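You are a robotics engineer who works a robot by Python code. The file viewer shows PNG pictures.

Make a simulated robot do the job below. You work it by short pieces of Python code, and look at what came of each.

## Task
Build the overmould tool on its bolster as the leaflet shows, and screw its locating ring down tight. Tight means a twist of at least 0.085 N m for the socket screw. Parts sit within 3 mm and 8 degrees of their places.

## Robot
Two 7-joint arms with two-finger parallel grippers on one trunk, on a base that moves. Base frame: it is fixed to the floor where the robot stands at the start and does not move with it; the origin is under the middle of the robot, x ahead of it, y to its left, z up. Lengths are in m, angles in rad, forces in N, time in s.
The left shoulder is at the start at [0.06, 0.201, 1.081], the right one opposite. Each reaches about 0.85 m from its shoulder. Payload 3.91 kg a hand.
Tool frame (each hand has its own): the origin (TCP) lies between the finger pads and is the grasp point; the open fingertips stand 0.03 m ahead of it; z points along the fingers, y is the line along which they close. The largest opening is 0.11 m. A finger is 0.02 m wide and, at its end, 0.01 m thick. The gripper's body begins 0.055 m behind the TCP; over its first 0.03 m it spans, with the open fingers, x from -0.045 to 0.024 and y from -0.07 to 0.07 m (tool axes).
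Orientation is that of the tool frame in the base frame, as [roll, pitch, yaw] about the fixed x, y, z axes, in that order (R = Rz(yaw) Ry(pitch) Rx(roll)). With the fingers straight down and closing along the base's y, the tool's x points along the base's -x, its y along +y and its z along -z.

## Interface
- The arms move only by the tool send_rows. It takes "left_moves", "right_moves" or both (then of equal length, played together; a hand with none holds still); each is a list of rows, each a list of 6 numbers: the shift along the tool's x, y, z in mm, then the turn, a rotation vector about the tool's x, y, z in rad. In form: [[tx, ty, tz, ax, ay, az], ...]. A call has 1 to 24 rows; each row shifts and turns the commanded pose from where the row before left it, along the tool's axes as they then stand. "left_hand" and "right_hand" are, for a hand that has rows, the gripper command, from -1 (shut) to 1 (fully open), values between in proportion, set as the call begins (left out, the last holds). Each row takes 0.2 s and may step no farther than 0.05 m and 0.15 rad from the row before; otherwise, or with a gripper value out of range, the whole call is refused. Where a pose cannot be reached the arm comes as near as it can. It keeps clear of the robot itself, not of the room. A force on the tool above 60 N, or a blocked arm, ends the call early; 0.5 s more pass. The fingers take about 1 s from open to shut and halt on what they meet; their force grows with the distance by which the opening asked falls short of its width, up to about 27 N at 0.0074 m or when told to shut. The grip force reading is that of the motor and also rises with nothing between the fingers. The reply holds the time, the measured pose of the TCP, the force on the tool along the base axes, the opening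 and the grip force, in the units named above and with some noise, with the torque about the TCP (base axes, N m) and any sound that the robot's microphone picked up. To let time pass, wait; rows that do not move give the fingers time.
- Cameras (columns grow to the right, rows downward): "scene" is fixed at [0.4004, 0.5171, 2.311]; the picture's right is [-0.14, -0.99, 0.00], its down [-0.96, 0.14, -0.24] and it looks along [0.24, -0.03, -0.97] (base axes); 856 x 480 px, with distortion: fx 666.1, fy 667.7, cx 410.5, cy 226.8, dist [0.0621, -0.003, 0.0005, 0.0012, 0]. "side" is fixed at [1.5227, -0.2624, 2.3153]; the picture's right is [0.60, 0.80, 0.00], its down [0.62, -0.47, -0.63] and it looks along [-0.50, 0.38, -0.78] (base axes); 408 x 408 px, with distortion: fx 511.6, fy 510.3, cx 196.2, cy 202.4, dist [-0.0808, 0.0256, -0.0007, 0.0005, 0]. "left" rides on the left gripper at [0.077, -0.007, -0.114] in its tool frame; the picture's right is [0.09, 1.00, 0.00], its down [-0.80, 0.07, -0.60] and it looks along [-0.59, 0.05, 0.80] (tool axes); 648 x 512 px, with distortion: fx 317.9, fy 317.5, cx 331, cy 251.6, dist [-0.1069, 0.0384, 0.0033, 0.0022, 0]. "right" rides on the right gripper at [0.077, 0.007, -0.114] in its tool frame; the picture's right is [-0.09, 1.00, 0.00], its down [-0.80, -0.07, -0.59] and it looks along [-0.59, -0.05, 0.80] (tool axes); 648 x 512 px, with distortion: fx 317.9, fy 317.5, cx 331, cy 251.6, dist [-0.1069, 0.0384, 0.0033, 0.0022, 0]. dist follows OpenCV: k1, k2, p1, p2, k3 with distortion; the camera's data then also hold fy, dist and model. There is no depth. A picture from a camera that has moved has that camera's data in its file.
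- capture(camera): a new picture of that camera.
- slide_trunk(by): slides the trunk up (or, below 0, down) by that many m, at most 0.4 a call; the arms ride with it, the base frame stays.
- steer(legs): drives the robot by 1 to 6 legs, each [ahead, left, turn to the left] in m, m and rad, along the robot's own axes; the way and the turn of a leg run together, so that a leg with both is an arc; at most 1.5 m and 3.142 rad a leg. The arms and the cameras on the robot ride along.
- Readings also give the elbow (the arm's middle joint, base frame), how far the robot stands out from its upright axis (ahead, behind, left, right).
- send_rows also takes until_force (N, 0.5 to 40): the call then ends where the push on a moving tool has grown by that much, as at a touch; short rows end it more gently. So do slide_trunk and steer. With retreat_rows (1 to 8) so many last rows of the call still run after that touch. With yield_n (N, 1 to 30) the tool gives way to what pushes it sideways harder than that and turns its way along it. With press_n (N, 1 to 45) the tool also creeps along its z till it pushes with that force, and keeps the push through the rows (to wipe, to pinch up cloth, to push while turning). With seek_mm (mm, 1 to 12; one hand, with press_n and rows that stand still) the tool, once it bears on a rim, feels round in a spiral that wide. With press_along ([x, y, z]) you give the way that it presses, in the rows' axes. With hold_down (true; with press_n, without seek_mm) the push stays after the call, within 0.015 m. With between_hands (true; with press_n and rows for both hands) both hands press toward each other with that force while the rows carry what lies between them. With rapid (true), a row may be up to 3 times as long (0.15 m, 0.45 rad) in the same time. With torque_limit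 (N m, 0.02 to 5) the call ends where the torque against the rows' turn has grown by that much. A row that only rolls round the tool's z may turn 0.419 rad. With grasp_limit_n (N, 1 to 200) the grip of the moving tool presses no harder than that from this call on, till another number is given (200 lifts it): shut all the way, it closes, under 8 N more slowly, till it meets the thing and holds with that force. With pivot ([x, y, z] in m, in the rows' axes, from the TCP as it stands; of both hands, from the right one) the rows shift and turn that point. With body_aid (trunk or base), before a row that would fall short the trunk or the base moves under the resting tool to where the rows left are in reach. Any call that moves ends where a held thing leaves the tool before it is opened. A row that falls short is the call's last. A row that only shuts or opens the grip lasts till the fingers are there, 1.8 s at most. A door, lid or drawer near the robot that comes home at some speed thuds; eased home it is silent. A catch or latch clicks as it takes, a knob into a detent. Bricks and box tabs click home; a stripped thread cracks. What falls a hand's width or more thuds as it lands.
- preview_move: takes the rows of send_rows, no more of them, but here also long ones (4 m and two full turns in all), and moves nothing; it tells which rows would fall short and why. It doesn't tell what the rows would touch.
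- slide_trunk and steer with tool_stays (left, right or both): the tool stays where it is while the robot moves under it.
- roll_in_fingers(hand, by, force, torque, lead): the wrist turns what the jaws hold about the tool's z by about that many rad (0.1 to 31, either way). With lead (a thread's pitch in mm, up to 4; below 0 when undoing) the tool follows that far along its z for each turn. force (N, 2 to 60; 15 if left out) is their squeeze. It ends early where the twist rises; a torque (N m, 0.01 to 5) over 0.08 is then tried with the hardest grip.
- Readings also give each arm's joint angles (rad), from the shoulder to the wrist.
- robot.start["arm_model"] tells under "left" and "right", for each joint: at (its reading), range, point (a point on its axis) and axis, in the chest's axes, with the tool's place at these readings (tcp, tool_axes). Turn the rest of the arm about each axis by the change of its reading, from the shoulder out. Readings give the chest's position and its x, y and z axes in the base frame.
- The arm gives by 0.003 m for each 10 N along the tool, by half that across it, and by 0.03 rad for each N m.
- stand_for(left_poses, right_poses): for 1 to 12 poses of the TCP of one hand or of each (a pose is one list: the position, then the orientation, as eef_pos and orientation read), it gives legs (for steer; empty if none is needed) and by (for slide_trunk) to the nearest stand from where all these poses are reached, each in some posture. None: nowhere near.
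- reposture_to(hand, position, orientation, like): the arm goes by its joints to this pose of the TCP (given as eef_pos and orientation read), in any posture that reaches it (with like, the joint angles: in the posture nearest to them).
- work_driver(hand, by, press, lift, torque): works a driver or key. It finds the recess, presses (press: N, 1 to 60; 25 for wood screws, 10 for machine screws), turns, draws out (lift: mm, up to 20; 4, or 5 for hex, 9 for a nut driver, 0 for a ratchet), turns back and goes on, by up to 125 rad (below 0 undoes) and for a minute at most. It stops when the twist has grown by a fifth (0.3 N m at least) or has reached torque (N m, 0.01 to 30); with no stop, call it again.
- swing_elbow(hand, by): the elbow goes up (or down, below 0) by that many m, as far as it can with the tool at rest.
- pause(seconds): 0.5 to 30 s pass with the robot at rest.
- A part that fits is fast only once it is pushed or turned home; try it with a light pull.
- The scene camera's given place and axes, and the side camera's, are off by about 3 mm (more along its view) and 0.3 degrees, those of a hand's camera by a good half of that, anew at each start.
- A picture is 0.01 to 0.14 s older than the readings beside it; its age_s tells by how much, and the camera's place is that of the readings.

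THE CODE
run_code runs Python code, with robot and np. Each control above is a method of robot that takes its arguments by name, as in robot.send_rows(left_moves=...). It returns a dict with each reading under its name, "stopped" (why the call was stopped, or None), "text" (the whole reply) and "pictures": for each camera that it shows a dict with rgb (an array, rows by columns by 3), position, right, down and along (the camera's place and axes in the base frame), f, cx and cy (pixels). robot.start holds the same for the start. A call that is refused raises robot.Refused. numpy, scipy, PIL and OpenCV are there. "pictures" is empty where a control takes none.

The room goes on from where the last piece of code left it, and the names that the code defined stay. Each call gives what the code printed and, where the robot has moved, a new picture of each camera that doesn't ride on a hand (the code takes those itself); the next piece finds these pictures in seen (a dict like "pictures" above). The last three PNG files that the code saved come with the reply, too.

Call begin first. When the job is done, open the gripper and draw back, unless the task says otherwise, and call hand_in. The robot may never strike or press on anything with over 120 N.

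Request:
begin()

```text
The code runs in /workdir/runs/start0.
t: 0.0
left_eef_pos: [0.1822, 0.5676, 1.0567]
left_orientation: [-3.139, -0.002, 3.139]
left_force: [-0.4, 0.0, 0.8]
left_ft_torque: [-0.05, 0.01, -0.02]
left_finger_gap: 0.11
left_grasp_force: 0.1
left_joint angles: [1.031, -0.01, -0.129, 1.716, -0.154, 1.117, -1.117]
left_elbow: [0.0586, 0.3167, 1.4015]
right_eef_pos: [0.3059, 0.0447, 1.1006]
right_orientation: [3.141, 0.0, -3.141]
right_force: [-0.2, 0.0, 0.5]
right_ft_torque: [-0.01, -0.01, 0.0]
right_finger_gap: 0.1101
right_grasp_force: 0.1
right_joint angles: [-0.714, 0.433, 0.237, 1.766, -0.316, 1.26, 1.089]
right_elbow: [0.1673, -0.2201, 1.4051]
trunk travel left (down, up): [-0.525, 0.065]
robot x, y, heading: [-0.0023, -0.0023, 0.001]
stands out: [0.356, 0.287, 0.638, 0.298]
chest position: [0.0008, 0.0003, 1.0815]
chest axes: [[1.0, 0.0, -0.0009], [0.0, 1.0, -0.0012], [0.0009, 0.0012, 1.0]]
at 0 s; pictures: scene, side
```

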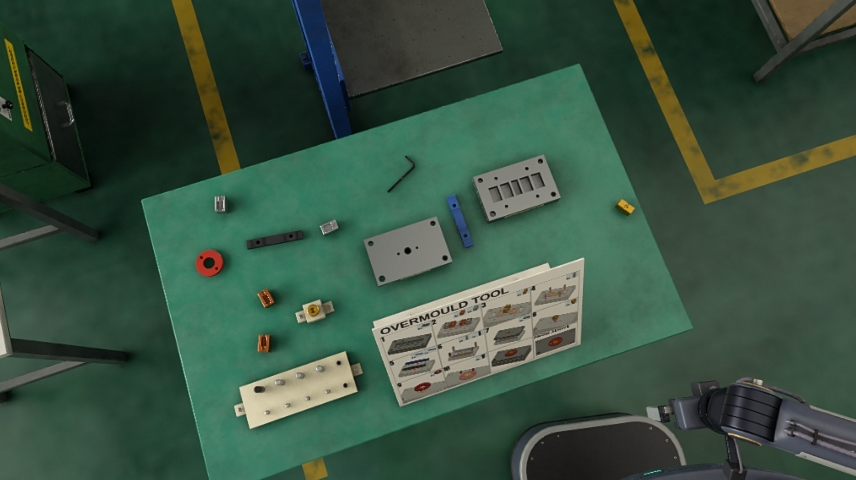

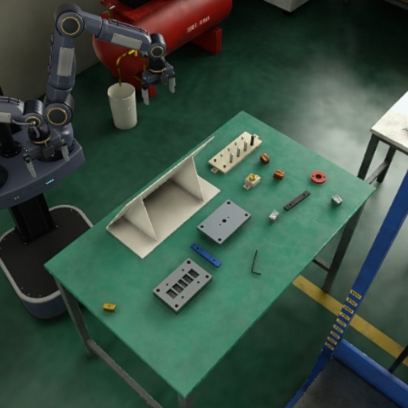

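```python
import cv2, json
from PIL import Image
print(robot.start.keys())
print({k:v for k,v in robot.start.items() if k not in ('pictures','text')})
print([m for m in dir(robot) if not m.startswith('_')])
p=robot.start['pictures']
for k in p: print(k,{kk:(vv if kk!='rgb' else vv.shape) for kk,vv in p[k].items()})
im=p['scene']['rgb']
Image.fromarray(im[240:420,360:600]).resize((1440,1080),Image.LANCZOS).save('a.png')
Image.fromarray(im[130:440,170:670]).resize((1500,930),Image.LANCZOS).save('b.png')
```

```text
dict_keys(['stopped', 'text', 't', 'left_eef_pos', 'left_orientation', 'left_force', 'left_ft_torque', 'left_finger_gap', 'left_grasp_force', 'left_joint angles', 'left_elbow', 'right_eef_pos', 'right_orientation', 'right_force', 'right_ft_torque', 'right_finger_gap', 'right_grasp_force', 'right_joint angles', 'right_elbow', 'trunk travel left (down, up)', 'robot x, y, heading', 'stands out', 'chest position', 'chest axes', 'pictures', 'arm_model'])
{'stopped': None, 't': 0.0, 'left_eef_pos': [0.1822, 0.5676, 1.0567], 'left_orientation': [-3.139, -0.002, 3.139], 'left_force': [-0.4, 0.0, 0.8], 'left_ft_torque': [-0.05, 0.01, -0.02], 'left_finger_gap': 0.11, 'left_grasp_force': 0.1, 'left_joint angles': [1.031, -0.01, -0.129, 1.716, -0.154, 1.117, -1.117], 'left_elbow': [0.0586, 0.3167, 1.4015], 'right_eef_pos': [0.3059, 0.0447, 1.1006], 'right_orientation': [3.141, 0.0, -3.141], 'right_force': [-0.2, 0.0, 0.5], 'right_ft_torque': [-0.01, -0.01, 0.0], 'right_finger_gap': 0.1101, 'right_grasp_force': 0.1, 'right_joint angles': [-0.714, 0.433, 0.237, 1.766, -0.316, 1.26, 1.089], 'right_elbow': [0.1673, -0.2201, 1.4051], 'trunk travel left (down, up)': [-0.525, 0.065], 'robot x, y, heading': [-0.0023, -0.0023, 0.001], 'stands out': [0.356, 0.287, 0.638, 0.298], 'chest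 position': [0.0008, 0.0003, 1.0815], 'chest axes': [[1.0, 0.0, -0.0009], [0.0, 1.0, -0.0012], [0.0009, 0.0012, 1.0]], 'arm_model': {'left': {'at': [1.03236, -0.01012, -0.12915, 1.71601, -0.15376, 1.11719, -1.11649], 'range': [[-2.25147, 2.25147], [-1.46608, 2.05949], [-2.56563, 2.56563], [0.03491, 2.6529], [-2.86234, 2.86234], [-2.00713, 2.00713], [-3.00197, 3.00197]], 'point': [[0.0592, 0.1451, -0.1507], [0.059, 0.2002, 0.0005], [0.0584, 0.234, 0.0961], [0.057, 0.3129, 0.3191], [0.0964, 0.3936, 0.2755], [0.1802, 0.5651, 0.1828], [0.1803, 0.5651, 0.1128]], 'axis': [[-0.0008, 0.3418, 0.9398], [-0.8584, 0.4819, -0.176], [0.006, -0.3336, -0.9427], [-0.9173, 0.3735, -0.1381], [-0.3949, -0.8081, 0.437], [-0.8986, 0.4389, -0.0003], [-0.0009, -0.0011, 1.0]], 'slides': [False, False, False, False, False, False, False], 'tcp': [0.1804, 0.5653, -0.0222], 'tool_axes': [[-1.0, 0.0, -0.0009], [0.0, 1.0, 0.0011], [0.0009, 0.0011, -1.0]]}, 'right': {'at': [-0.71384, 0.43197, 0.23806, 1.7668, -0.3166, 1.25995, 1.08996], 'range': [[-2.25147, 2.25147], [-1.46608, 2.05949], [-2.56563, 2.56563], [0.03491, 2.6529], [-2.86234, 2.86234], [-2.00713, 2.00713], [-3.00197, 3.00197]], 'point': [[0.0592, -0.1473, -0.1511], [0.059, -0.2027, 0.0], [0.091, -0.2082, 0.0961], [0.1657, -0.2212, 0.3202], [0.2098, -0.1369, 0.2899], [0.3035, 0.0422, 0.2255], [0.3036, 0.0423, 0.1555]], 'axis': [[0.0008, 0.344, -0.939], [-0.655, 0.7097, 0.2594], [0.3156, -0.0549, 0.9473], [-0.7984, 0.5241, 0.2964], [0.4415, 0.8443, -0.3037], [-0.8862, 0.4633, -0.0003], [0.0013, 0.002, -1.0]], 'slides': [False, False, False, False, False, False, False], 'tcp': [0.3037, 0.0426, 0.0205], 'tool_axes': [[-1.0, 0.0008, -0.0013], [0.0008, 1.0, 0.002], [0.0013, 0.002, -1.0]]}}}
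['Refused', 'start']
scene {'position': array([0.4004, 0.5171, 2.311 ]), 'right': array([-0.1405, -0.9901,  0.    ]), 'down': array([-0.9611,  0.1364, -0.24  ]), 'along': array([ 0.2377, -0.0337, -0.9708]), 'f': 666.1, 'cx': 410.5, 'cy': 226.8, 'fy': 667.7, 'dist': array([ 0.0621, -0.003 ,  0.0005,  0.0012,  0.    ]), 'model': 'radial', 'age_s': 0.099, 'rgb': (480, 856, 3)}
right {'position': array([0.2292, 0.0516, 1.2141]), 'right': array([8.83e-02, 9.96e-01, 3.00e-04]), 'down': array([ 0.8012, -0.0713,  0.594 ]), 'along': array([ 0.5918, -0.0522, -0.8045]), 'f': 317.9, 'cx': 331.0, 'cy': 251.6, 'fy': 317.5, 'dist': array([-0.1069,  0.0384,  0.0033,  0.0022,  0.    ]), 'model': 'radial', 'age_s': 0.022, 'rgb': (512, 648, 3)}
left {'position': array([0.106 , 0.5613, 1.1721]), 'right': array([-8.830e-02,  9.961e-01, -5.000e-04]), 'down': array([0.8021, 0.0714, 0.5928]), 'along': array([ 0.5906,  0.052 , -0.8053]), 'f': 317.9, 'cx': 331.0, 'cy': 251.6, 'fy': 317.5, 'dist': array([-0.1069,  0.0384,  0.0033,  0.0022,  0.    ]), 'model': 'radial', 'age_s': 0.019, 'rgb': (512, 648, 3)}
side {'position': array([ 1.5227, -0.2624,  2.3153]), 'right': array([0.6035, 0.7973, 0.    ]), 'down': array([ 0.6201, -0.4694, -0.6286]), 'along': array([-0.5012,  0.3794, -0.7778]), 'f': 511.6, 'cx': 196.2, 'cy': 202.4, 'fy': 510.3, 'dist': array([-0.0808,  0.0256, -0.0007,  0.0005,  0.    ]), 'model': 'radial', 'age_s': 0.112, 'rgb': (408, 408, 3)}
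at 0 s; pictures: a.png, b.png
```

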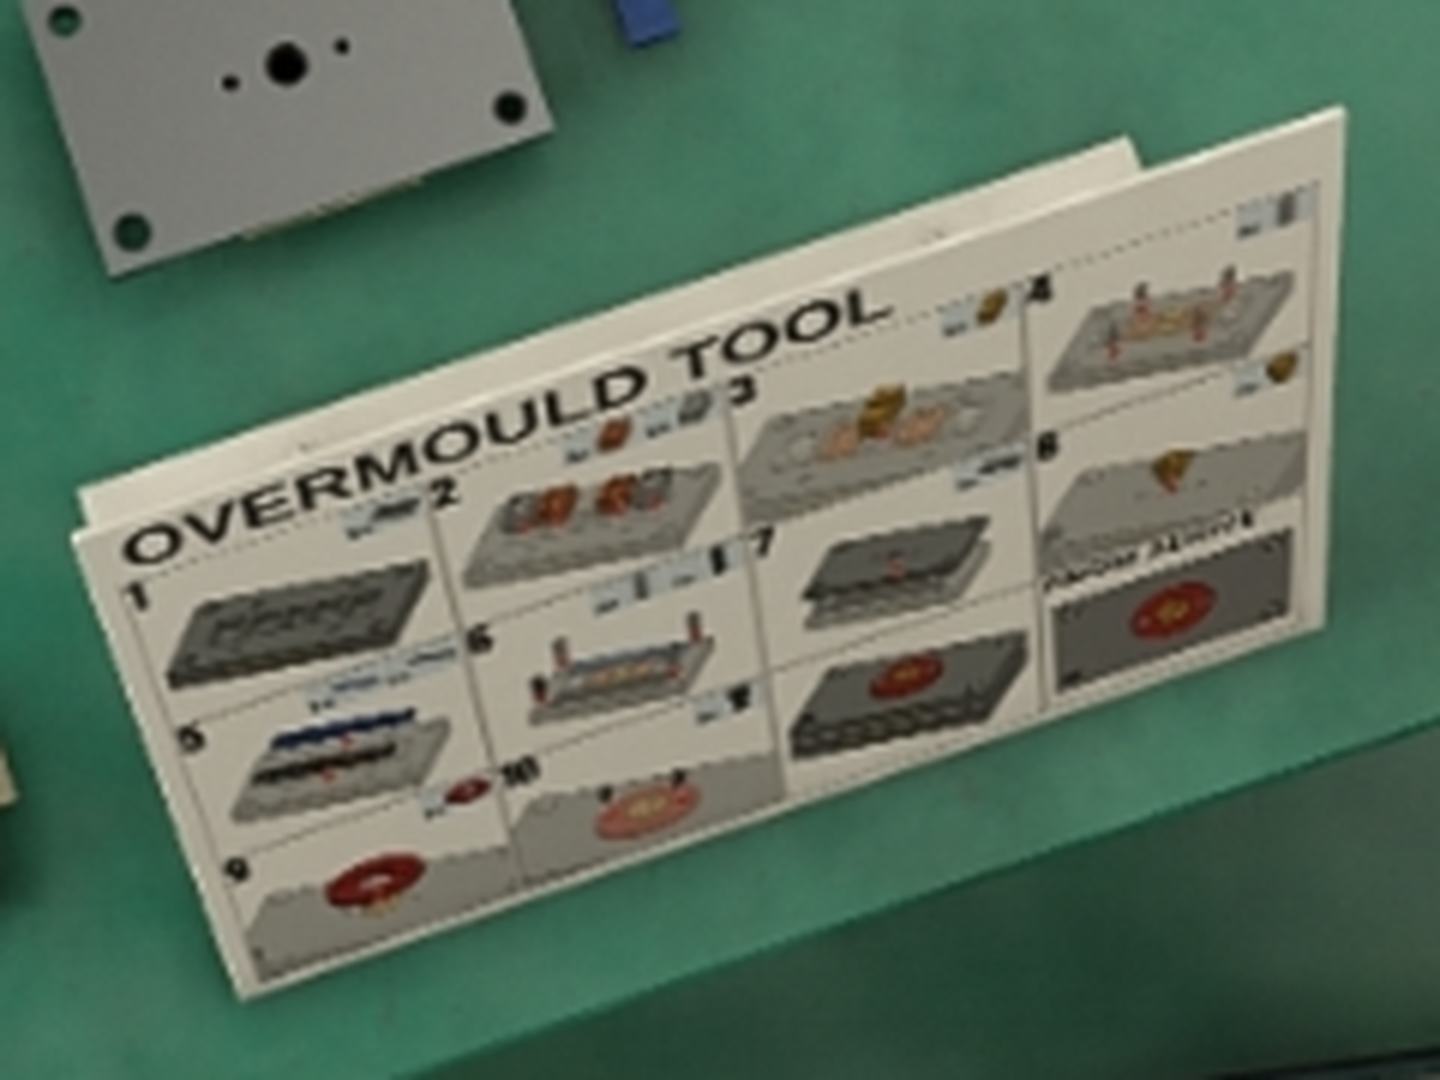

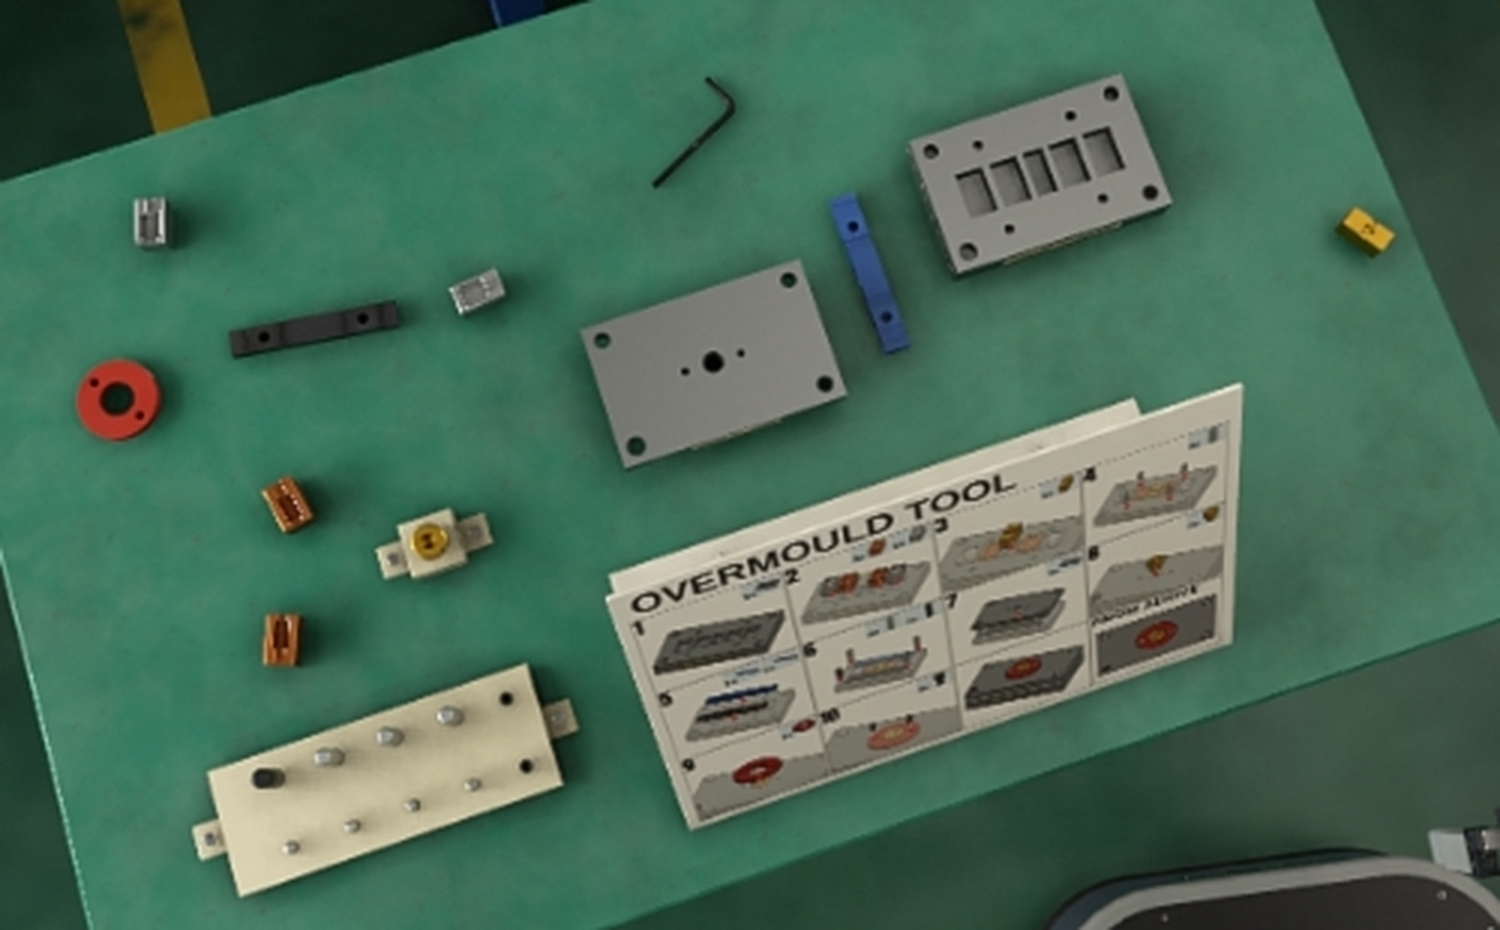

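```python
from scipy.spatial.transform import Rotation as Rot
def Kd(c):
    K=np.array([[c['f'],0,c['cx']],[0,c.get('fy',c['f']),c['cy']],[0,0,1.]])
    return K,np.array(c['dist'],float)
def Rc(c): 
    return np.stack([c['right'],c['down'],c['along']],1)
def ray(c,uv):
    K,d=Kd(c)
    n=cv2.undistortPointsIter(np.array(uv,float).reshape(-1,1,2),K,d,None,None,(cv2.TERM_CRITERIA_COUNT|cv2.TERM_CRITERIA_EPS,50,1e-10)).reshape(-1,2)
    v=np.c_[n,np.ones(len(n))]@Rc(c).T
    return v/np.linalg.norm(v,axis=1,keepdims=True)
def onz(c,uv,z):
    v=ray(c,uv); o=np.array(c['position'])
    return o+v*((z-o[2])/v[:,2])[:,None]
def proj(c,P):
    P=np.array(P,float).reshape(-1,3); K,d=Kd(c)
    q=(P-np.array(c['position']))@Rc(c)
    return cv2.projectPoints(q,np.zeros(3),np.zeros(3),K,d)[0].reshape(-1,2)
def tri(obs):
    A=np.zeros((3,3));b=np.zeros(3)
    for c,uv in obs:
        v=ray(c,[uv])[0];M=np.eye(3)-np.outer(v,v);A+=M;b+=M@np.array(c['position'])
    X=np.linalg.solve(A,b)
    return X,[np.round(proj(c,X)[0]-np.array(uv),1) for c,uv in obs]
np.set_printoptions(precision=4,suppress=True,linewidth=150)
S,D=p['scene'],p['side']
for n,a,b in [('ring',(209,263),(318,178)),('tblFR',(579,64),(188,399)),('tblNR',(692,327),(46,264)),('tblFL',(141,200),(374,188)),('gold',(625,207),(109,307)),('plate',(407,251),(224,220)),('bolster',(517,187),(183,284)),('leafTR',(584,258),(107,225)),('leafTL',(373,328),(214,137)),('sprue',(313,310),(252,178))]:
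    print(n,*tri([(S,a),(D,b)]))
Image.fromarray(np.hstack([p['left']['rgb'],p['right']['rgb']])).save('a.png')
Image.fromarray(D['rgb']).resize((1224,1224),Image.LANCZOS).save('b.png')
```

```text
ring [0.7467 0.9293 0.8138] [array([0.6, 0.3]), array([ 0.4, -0.1])]
tblFR [1.1218 0.0027 0.8054] [array([-2.5, -1.1]), array([-2.2,  0.1])]
tblNR [ 0.4573 -0.1139  0.8133] [array([-1.8, -0.8]), array([-1.1, -0.1])]
tblFL [0.9163 1.0721 0.8118] [array([1.6, 0.8]), array([ 0.9, -0.3])]
gold [ 0.7412 -0.0254  0.8303] [array([-0.9, -0.4]), array([-0.6, -0. ])]
plate [0.704  0.4821 0.851 ] [array([-0.1, -0.1]), array([-0.,  0.])]
bolster [0.8206 0.2118 0.8403] [array([-0.9, -0.4]), array([-0.7,  0. ])]
leafTR [0.5958 0.1155 1.0022] [array([12.9,  4.9]), array([8.4, 0.3])]
leafTL [0.5241 0.5703 1.0722] [array([-0.4, -0.3]), array([-0.2,  0.1])]
sprue [0.6041 0.7047 0.8375] [array([0.4, 0.1]), array([ 0.2, -0. ])]
at 0 s; pictures: a.png, b.png
```

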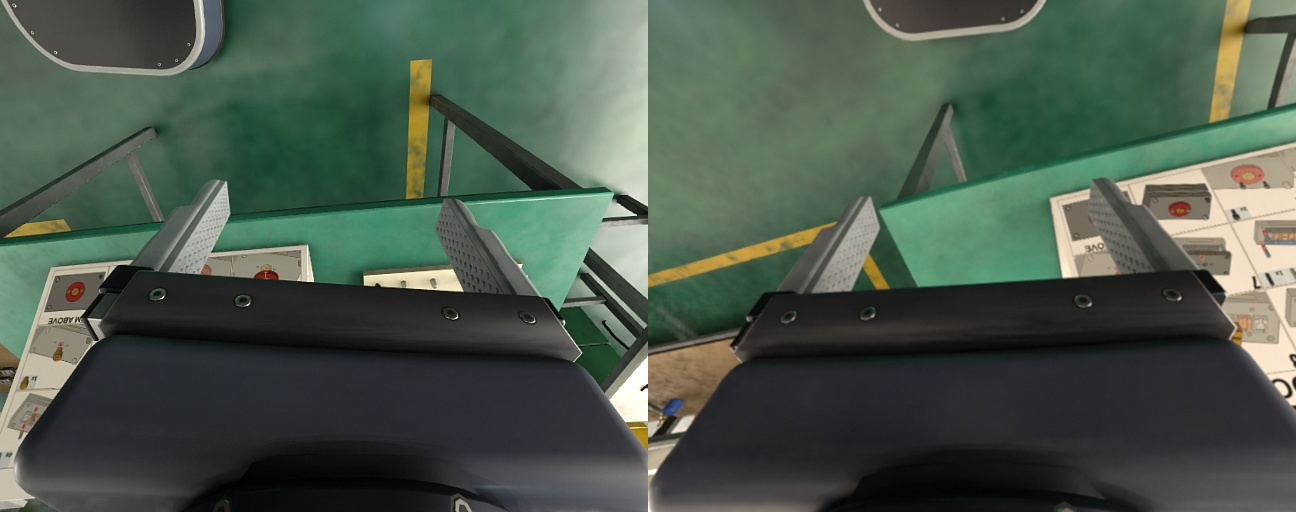

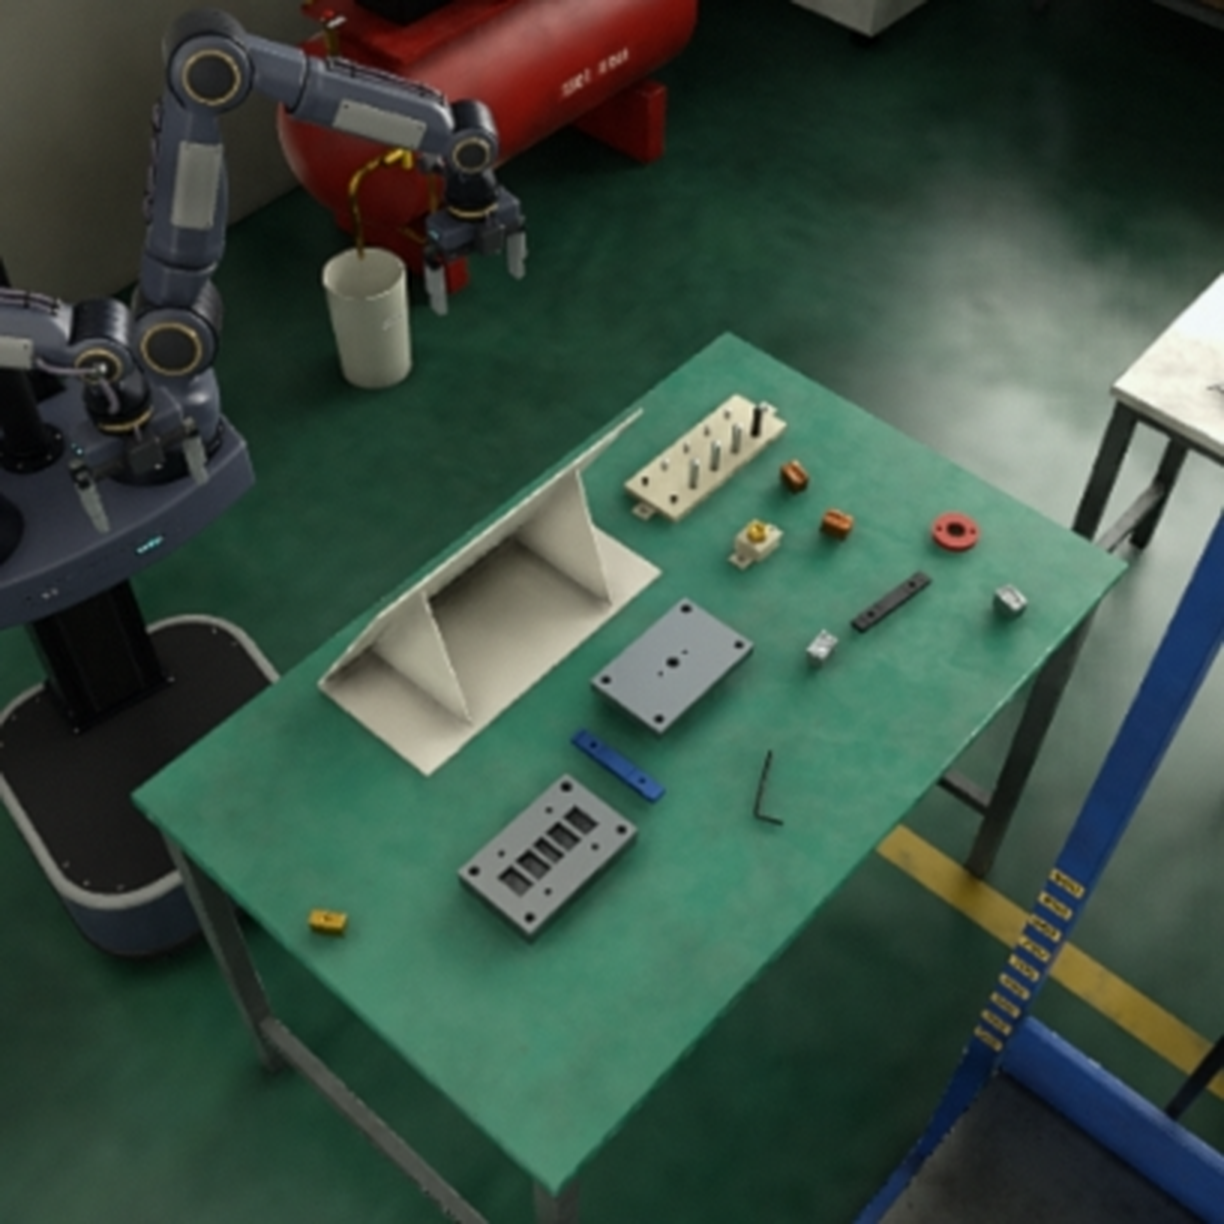

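```python
import time
print('leaf top',onz(S,[(373,328),(584,258)],1.072)); print('leaf bot',onz(S,[(401,405),(581,345)],0.812))
print('table',onz(S,[(141,200),(579,64),(692,327),(208,479)],0.81))
print('table side',onz(D,[(242,111),(374,188),(188,399),(46,264)],0.81))
for n,uv,z in [('steel1',(221,204),.83),('steel2',(330,227),.83),('cu1',(266,298),.83),('cu2',(264,343),.83),('black',(275,240),.82),('blue',(460,221),.82),('key',(403,174),.812),('rack',(298,390),.825)]:
    print(n,onz(S,[uv],z)[0])
ST={'last':robot.start}
def upd(r):
    if 'left_eef_pos' in r: ST['last']=r
    return r
def pose(h):
    r=ST['last']; return np.array(r[h+'_eef_pos']),Rot.from_euler('xyz',r[h+'_orientation']).as_matrix()
def eul(R): return Rot.from_matrix(R).as_euler('xyz').tolist()
def mkrows(p0,R0,p1,R1,step=0.04,astep=0.12,nmin=1):
    rv=Rot.from_matrix(R0.T@R1).as_rotvec(); d=np.array(p1)-p0
    n=max(nmin,int(np.ceil(np.linalg.norm(d)/step)),int(np.ceil(np.linalg.norm(rv)/astep)))
    rows=[];R=R0.copy()
    for i in range(n):
        rows.append((R.T@d/n*1000).tolist()+(rv/n).tolist()); R=R@Rot.from_rotvec(rv/n).as_matrix()
    return rows
def brief(r,h):
    print(h,'t',r['t'],'pos',r[h+'_eef_pos'],'ori',r[h+'_orientation'],'F',r[h+'_force'],'T',r[h+'_ft_torque'],'gap',r[h+'_finger_gap'],'gf',r[h+'_grasp_force'],'STOP' if r['stopped'] else '',r['stopped'] or '')
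def cap(c):
    r=robot.capture(camera=c); upd(r); return r['pictures'][c]
r=robot.capture(camera='left'); print(r.keys()); print(r['text'])
```

```text
leaf top [[0.5236 0.5695 1.072 ]
 [0.598  0.1589 1.072 ]]
leaf bot [[0.3778 0.5413 0.812 ]
 [0.4493 0.1304 0.812 ]]
table [[ 0.9194  1.0762  0.81  ]
 [ 1.1158 -0.001   0.81  ]
 [ 0.4554 -0.1187  0.81  ]
 [ 0.2898  0.9621  0.81  ]]
table side [[ 0.2585  0.9494  0.81  ]
 [ 0.9143  1.0694  0.81  ]
 [ 1.1268  0.0072  0.81  ]
 [ 0.4578 -0.1107  0.81  ]]
steel1 [0.8777 0.8897 0.83  ]
steel2 [0.7885 0.6482 0.83  ]
cu1 [0.6471 0.8069 0.83  ]
cu2 [0.5496 0.8196 0.83  ]
black [0.7784 0.777  0.82  ]
blue [0.763  0.3502 0.82  ]
key [0.8969 0.4646 0.812 ]
rack [0.4404 0.7567 0.825 ]
dict_keys(['stopped', 'text', 'taken', 'pictures'])
taken
at 0 s; pictures: none, as the robot has not moved
```

```python
def move(h,p1,R1=None,step=0.04,astep=0.12,grip=None,nmin=1,quiet=False,**kw):
    p0,R0=pose(h)
    if R1 is None: R1=R0
    rows=mkrows(p0,R0,np.array(p1,float),R1,step,astep,nmin)
    r=None
    for i in range(0,len(rows),24):
        a={h+'_moves':rows[i:i+24]}
        if grip is not None: a[h+'_hand']=grip
        r=upd(robot.send_rows(**a,**kw))
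        if r['stopped']: break
    if not quiet or r['stopped']: brief(r,h)
    return r
def prev(h,p1,R1):
    p0,R0=pose(h)
    r=robot.preview_move(**{h+'_moves':mkrows(p0,R0,np.array(p1,float),R1,0.1,0.3)})
    print(r['text']); return r
CAMOFF={'left':np.array([0.077,-0.007,-0.114]),'right':np.array([0.077,0.007,-0.114])}
def Rz(a): return Rot.from_euler('z',a).as_matrix()
def Ry(a): return Rot.from_euler('y',a).as_matrix()
def Rx(a): return Rot.from_euler('x',a).as_matrix()
RD=np.array([[-1,0,0],[0,1,0],[0,0,-1.]])
def Rdown(yaw,pitch=0): # yaw: heading of tool -x ; pitch>0 tips the fingers toward the heading
    return Rz(yaw)@Ry(-pitch)@RD
def lookpose(h,target,R,dist,off=np.radians(18)):
    d=R@np.array([-np.sin(off),0,np.cos(off)])
    cam=np.array(target)-d*dist
    return cam-R@CAMOFF[h]
TH=np.radians(10.3)
R=Rdown(TH,np.radians(42))
LC=np.array([0.487,0.350,0.942])
pp=lookpose('left',LC,R,0.3); print(pp,R)
prev('left',pp,R)
```

```text
[0.3615 0.3343 1.0588] [[-0.7312 -0.1788  0.6583]
 [-0.1329  0.9839  0.1196]
 [-0.6691  0.     -0.7431]]
every row is in reach
at 0 s; pictures: scene, side
```

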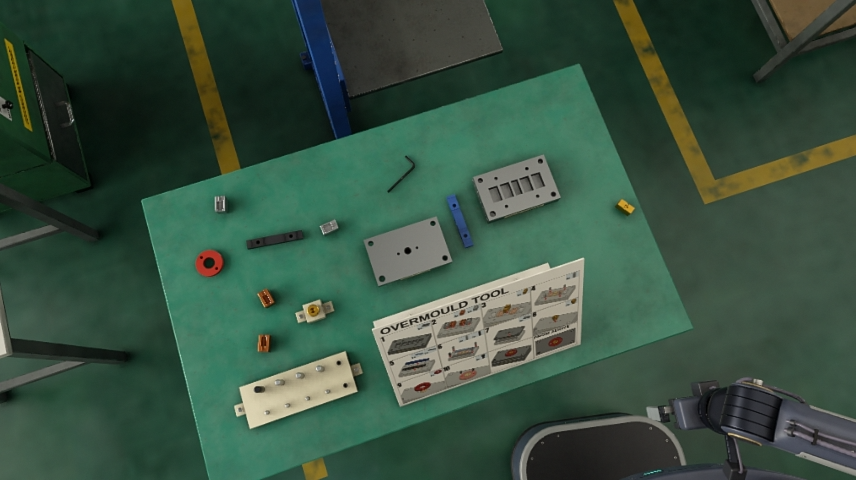

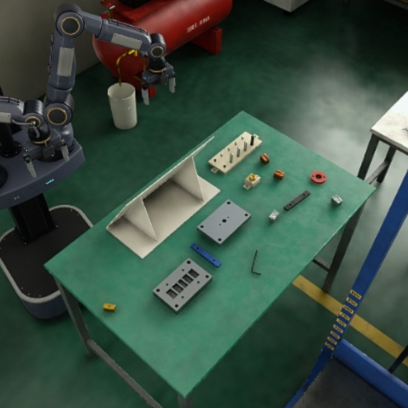

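```python
r=move('left',pp,R); print(r['text'])
c=cap('left')
def save(im,name,s=2,rot=False):
    if rot: im=im[::-1,::-1]
    Image.fromarray(np.ascontiguousarray(im)).resize((int(im.shape[1]*s),int(im.shape[0]*s)),Image.LANCZOS).save(name)
save(c['rgb'],'a.png',2,True)
```

```text
left t 2.1 pos [0.3605, 0.334, 1.0578] ori [3.139, 0.737, -2.963] F [0.4, -0.6, -0.2] T [0.01, -0.02, -0.02] gap 0.11 gf 0.0  
t: 2.1
left_eef_pos: [0.3605, 0.334, 1.0578]
left_orientation: [3.139, 0.737, -2.963]
left_force: [0.4, -0.6, -0.2]
left_ft_torque: [0.01, -0.02, -0.02]
left_finger_gap: 0.11
left_grasp_force: 0.0
left_joint angles: [0.834, -0.297, 0.412, 2.405, 0.154, 0.154, -0.483]
left_elbow: [-0.0071, 0.2426, 1.4093]
right_eef_pos: [0.3058, 0.0443, 1.1005]
right_orientation: [-3.141, -0.002, -3.141]
right_force: [0.4, -0.1, -0.6]
right_ft_torque: [0.02, 0.02, 0.04]
right_finger_gap: 0.1101
right_grasp_force: 0.1
right_joint angles: [-0.716, 0.433, 0.237, 1.766, -0.316, 1.262, 1.091]
right_elbow: [0.1697, -0.2192, 1.3996]
left joints allow a turn about the tool's z of: [3.665, -4.538]
trunk travel left (down, up): [-0.525, 0.065]
robot x, y, heading: [-0.0023, -0.0023, 0.001]
stands out: [0.399, 0.287, 0.405, 0.298]
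chest position: [0.0012, 0.0002, 1.0804]
chest axes: [[1.0, 0.0001, -0.001], [-0.0001, 1.0, -0.0006], [0.001, 0.0006, 1.0]]
at 2 s; pictures: scene, side, a.png
```

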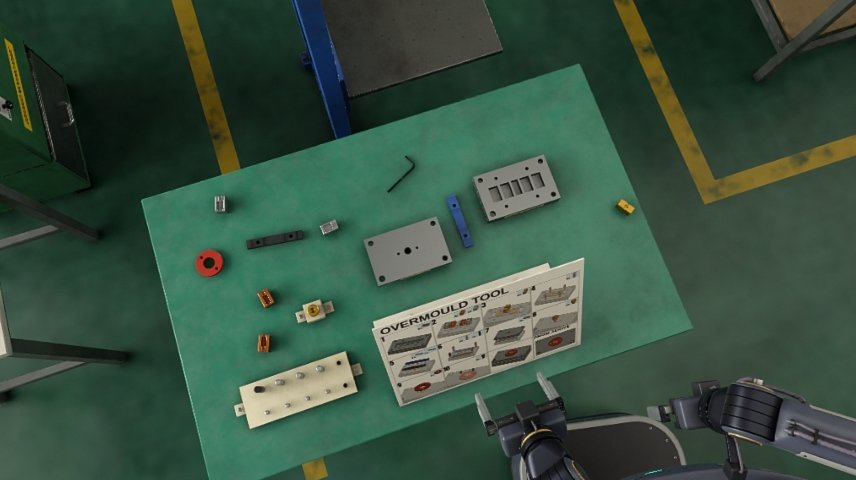

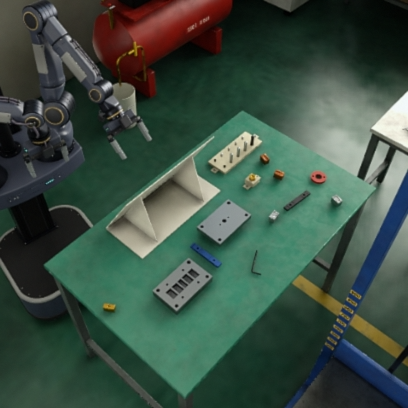

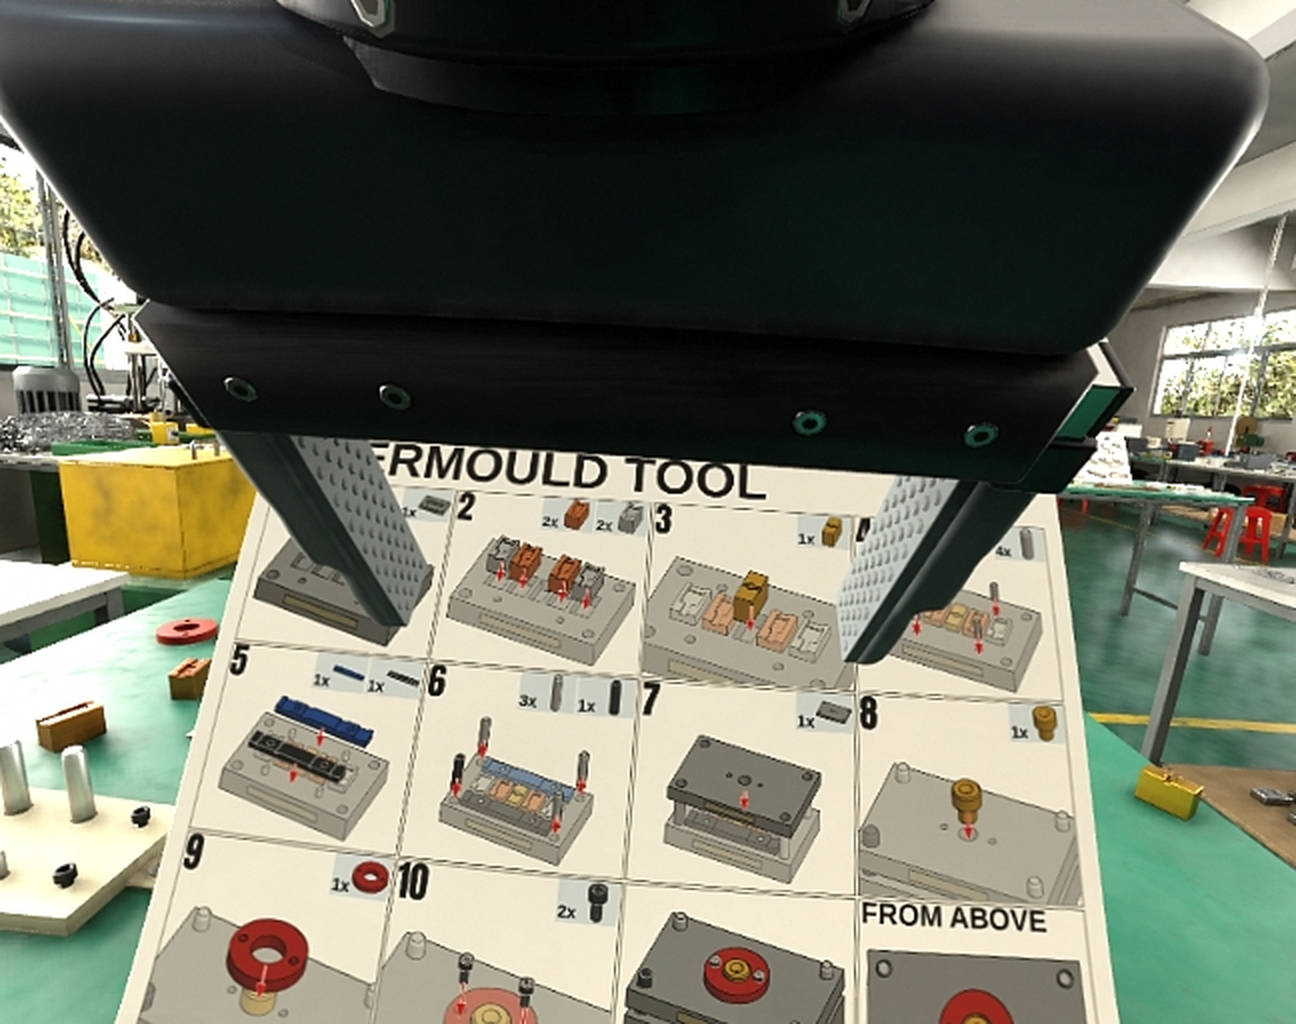

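```python
TL=np.array([0.5236,0.5695,1.072]);TR=np.array([0.598,0.1589,1.072]);BL=np.array([0.3778,0.5413,0.812])
lu=(TR-TL)/np.linalg.norm(TR-TL); lv=(BL-TL); lv-=lu*(lv@lu); lv/=np.linalg.norm(lv); ln=np.cross(lv,lu)
print(np.linalg.norm(TR-TL),np.linalg.norm(BL-TL),ln)
if ln[0]>0: ln=-ln
def rect(c,o,u,v,w,h,res):
    xs=(np.arange(int(w/res))+.5)*res; ys=(np.arange(int(h/res))+.5)*res
    P=o+xs[None,:,None]*u+ys[:,None,None]*v
    q=(P-np.array(c['position']))@Rc(c); K,d=Kd(c)
    x=q[...,0]/q[...,2]; y=q[...,1]/q[...,2]; r2=x*x+y*y
    k=1+d[0]*r2+d[1]*r2*r2+d[4]*r2**3
    xd=x*k+2*d[2]*x*y+d[3]*(r2+2*x*x); yd=y*k+d[2]*(r2+2*y*y)+2*d[3]*x*y
    mx=(K[0,0]*xd+K[0,2]).astype(np.float32); my=(K[1,1]*yd+K[1,2]).astype(np.float32)
    mx[q[...,2]<=0]=-1
    return cv2.remap(c['rgb'],mx,my,cv2.INTER_CUBIC)
LP={}
R=Rdown(TH,np.radians(48))
def panel(i):
    col,row=(i-1)%4,(i-1)//4
    ctr=TL+lu*(0.058+col*0.1)+lv*(0.08+row*0.083)
    pp=lookpose('left',ctr,R,0.205,np.radians(17))
    tip=pp+R[:,2]*0.03
    print('clear',(tip-TL)@ln, pp)
    r=move('left',pp,R,step=0.03)
    c=cap('left'); LP[i]=c
    return rect(c,ctr-lu*0.06-lv*0.05,lu,lv,0.12,0.10,0.0001)
for i,n in zip([1,2,3],'abc'):
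    Image.fromarray(panel(i)).save(n+'.png')
```

```text
0.4172861368413765 0.29942090775361696 [-0.8544 -0.1548  0.4959]
clear 0.04723121805894859 [0.4449 0.5034 1.0701]
left t 4.7 pos [0.446, 0.5034, 1.0724] ori [3.137, 0.835, -2.968] F [-0.8, -0.3, 0.0] T [-0.02, -0.04, 0.0] gap 0.11 gf 0.1  
clear 0.04723121805894851 [0.4627 0.405  1.0701]
left t 6.0 pos [0.463, 0.4046, 1.0681] ori [-3.138, 0.842, -2.957] F [-1.2, 0.3, -0.4] T [-0.02, 0.01, 0.0] gap 0.11 gf 0.0  
clear 0.04723121805894854 [0.4806 0.3066 1.0701]
left t 7.7 pos [0.4812, 0.3058, 1.0728] ori [-3.139, 0.833, -2.954] F [0.3, -0.2, 0.3] T [0.01, 0.03, -0.02] gap 0.11 gf 0.0
at 8 s; pictures: scene, side, a.png, b.png, c.png
```

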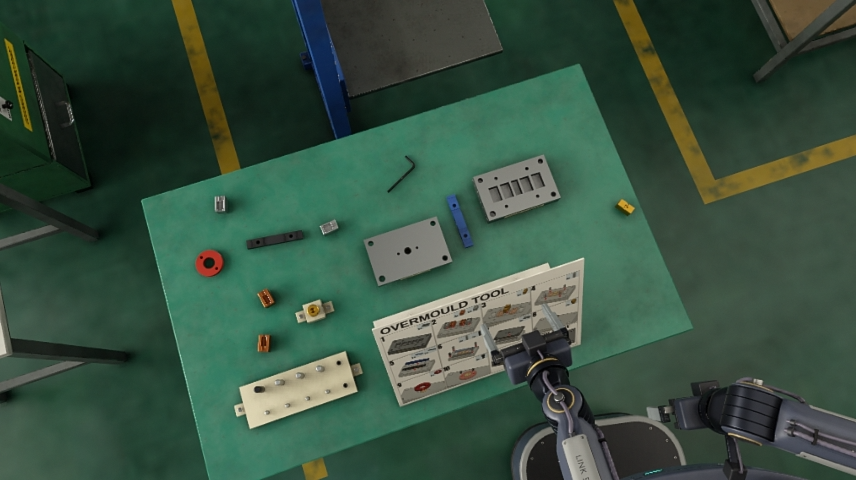

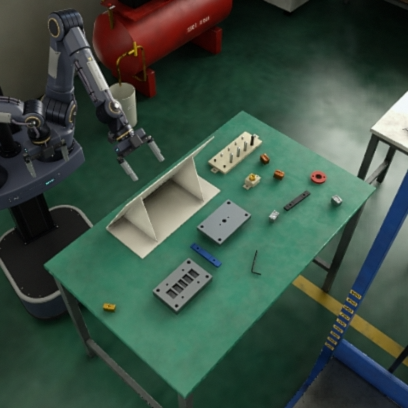

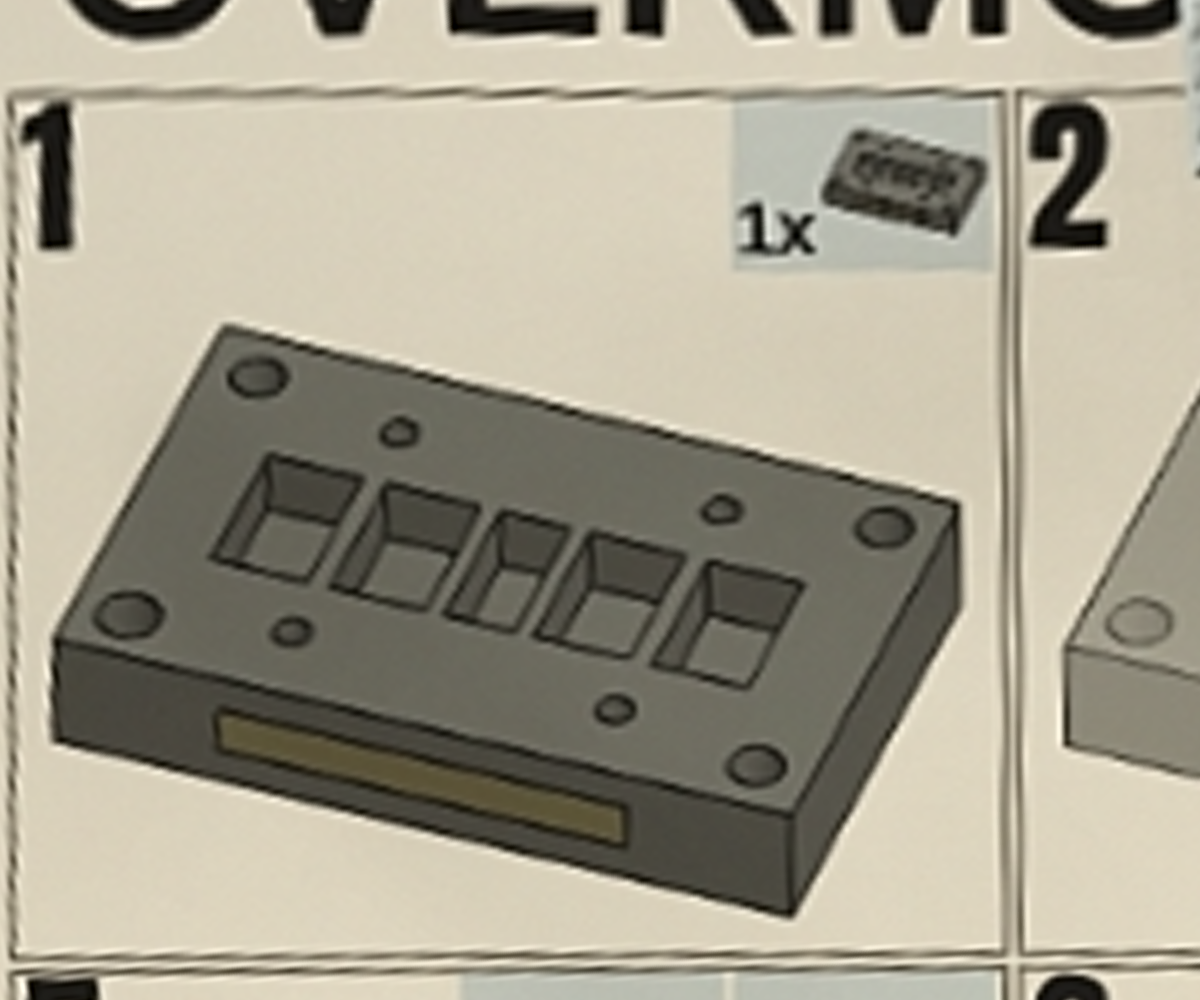

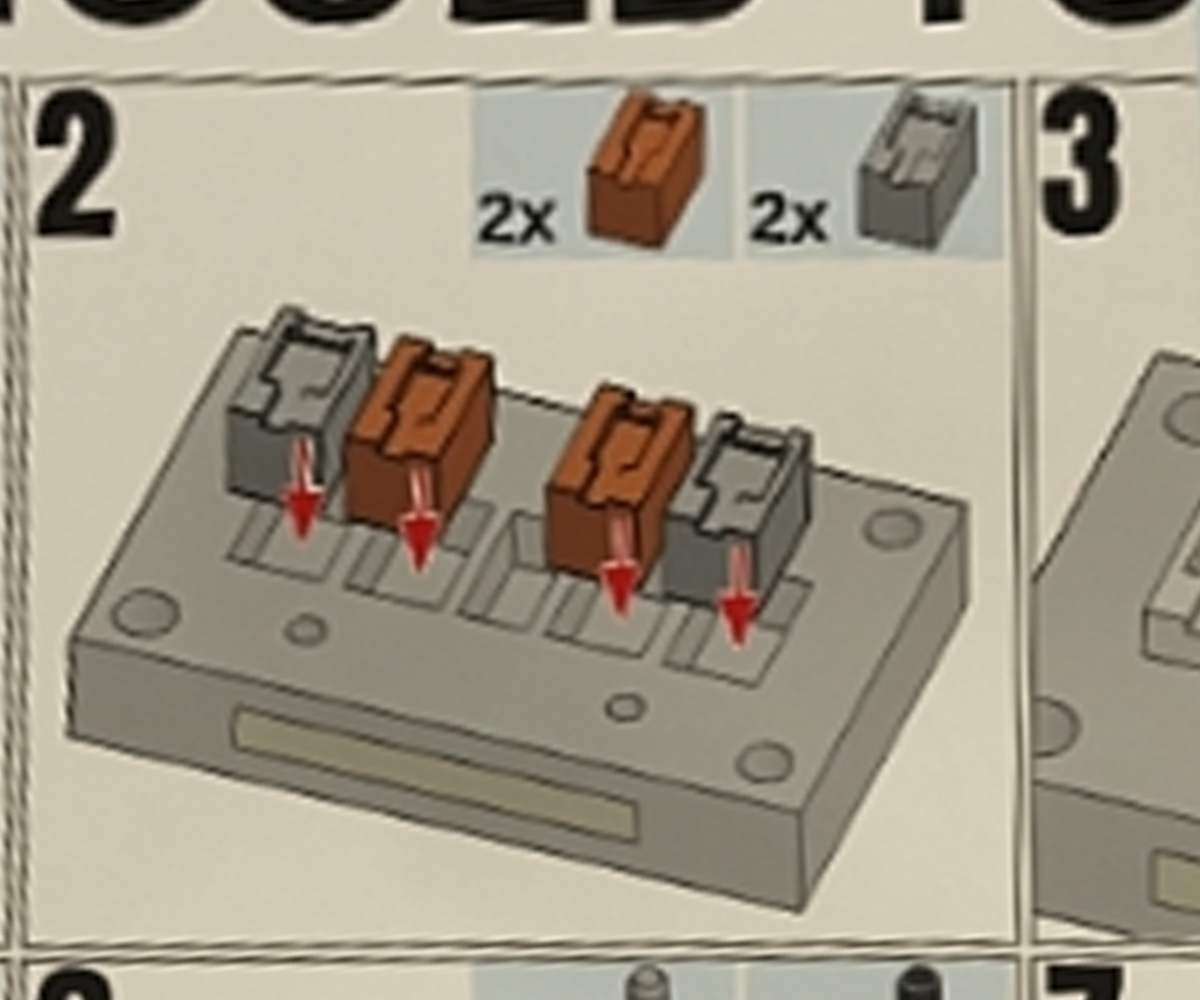

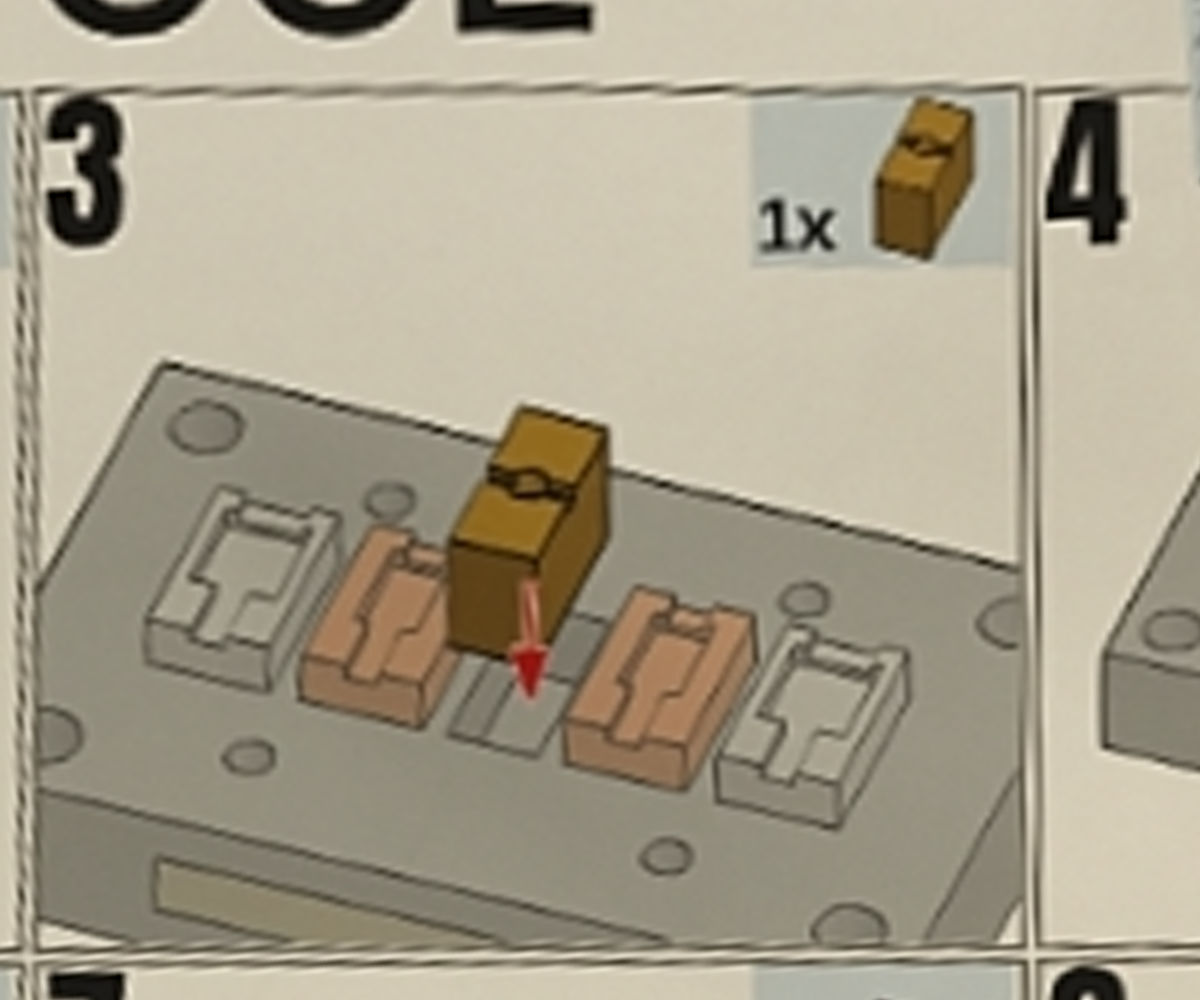

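```python
for i,n in zip([4,8,7],'abc'):
    Image.fromarray(panel(i)).save(n+'.png')
```

```text
clear 0.04723121805894857 [0.4984 0.2082 1.0701]
left t 9.5 pos [0.4954, 0.2088, 1.0706] ori [-3.14, 0.833, -2.964] F [0.6, -0.9, -0.6] T [0.0, -0.02, 0.01] gap 0.11 gf 0.1  
clear 0.0472312180589485 [0.4579 0.2009 0.998 ]
left t 10.5 pos [0.4627, 0.1985, 0.9966] ori [3.133, 0.846, -2.969] F [1.0, 0.1, -1.1] T [0.02, 0.02, 0.0] gap 0.11 gf 0.0  
clear 0.047231218058948456 [0.4401 0.2992 0.998 ]
left t 11.9 pos [0.438, 0.3039, 0.9978] ori [-3.136, 0.831, -2.955] F [-0.3, 0.0, 1.0] T [0.0, 0.02, 0.01] gap 0.11 gf 0.0
at 12 s; pictures: scene, side, a.png, b.png, c.png
```

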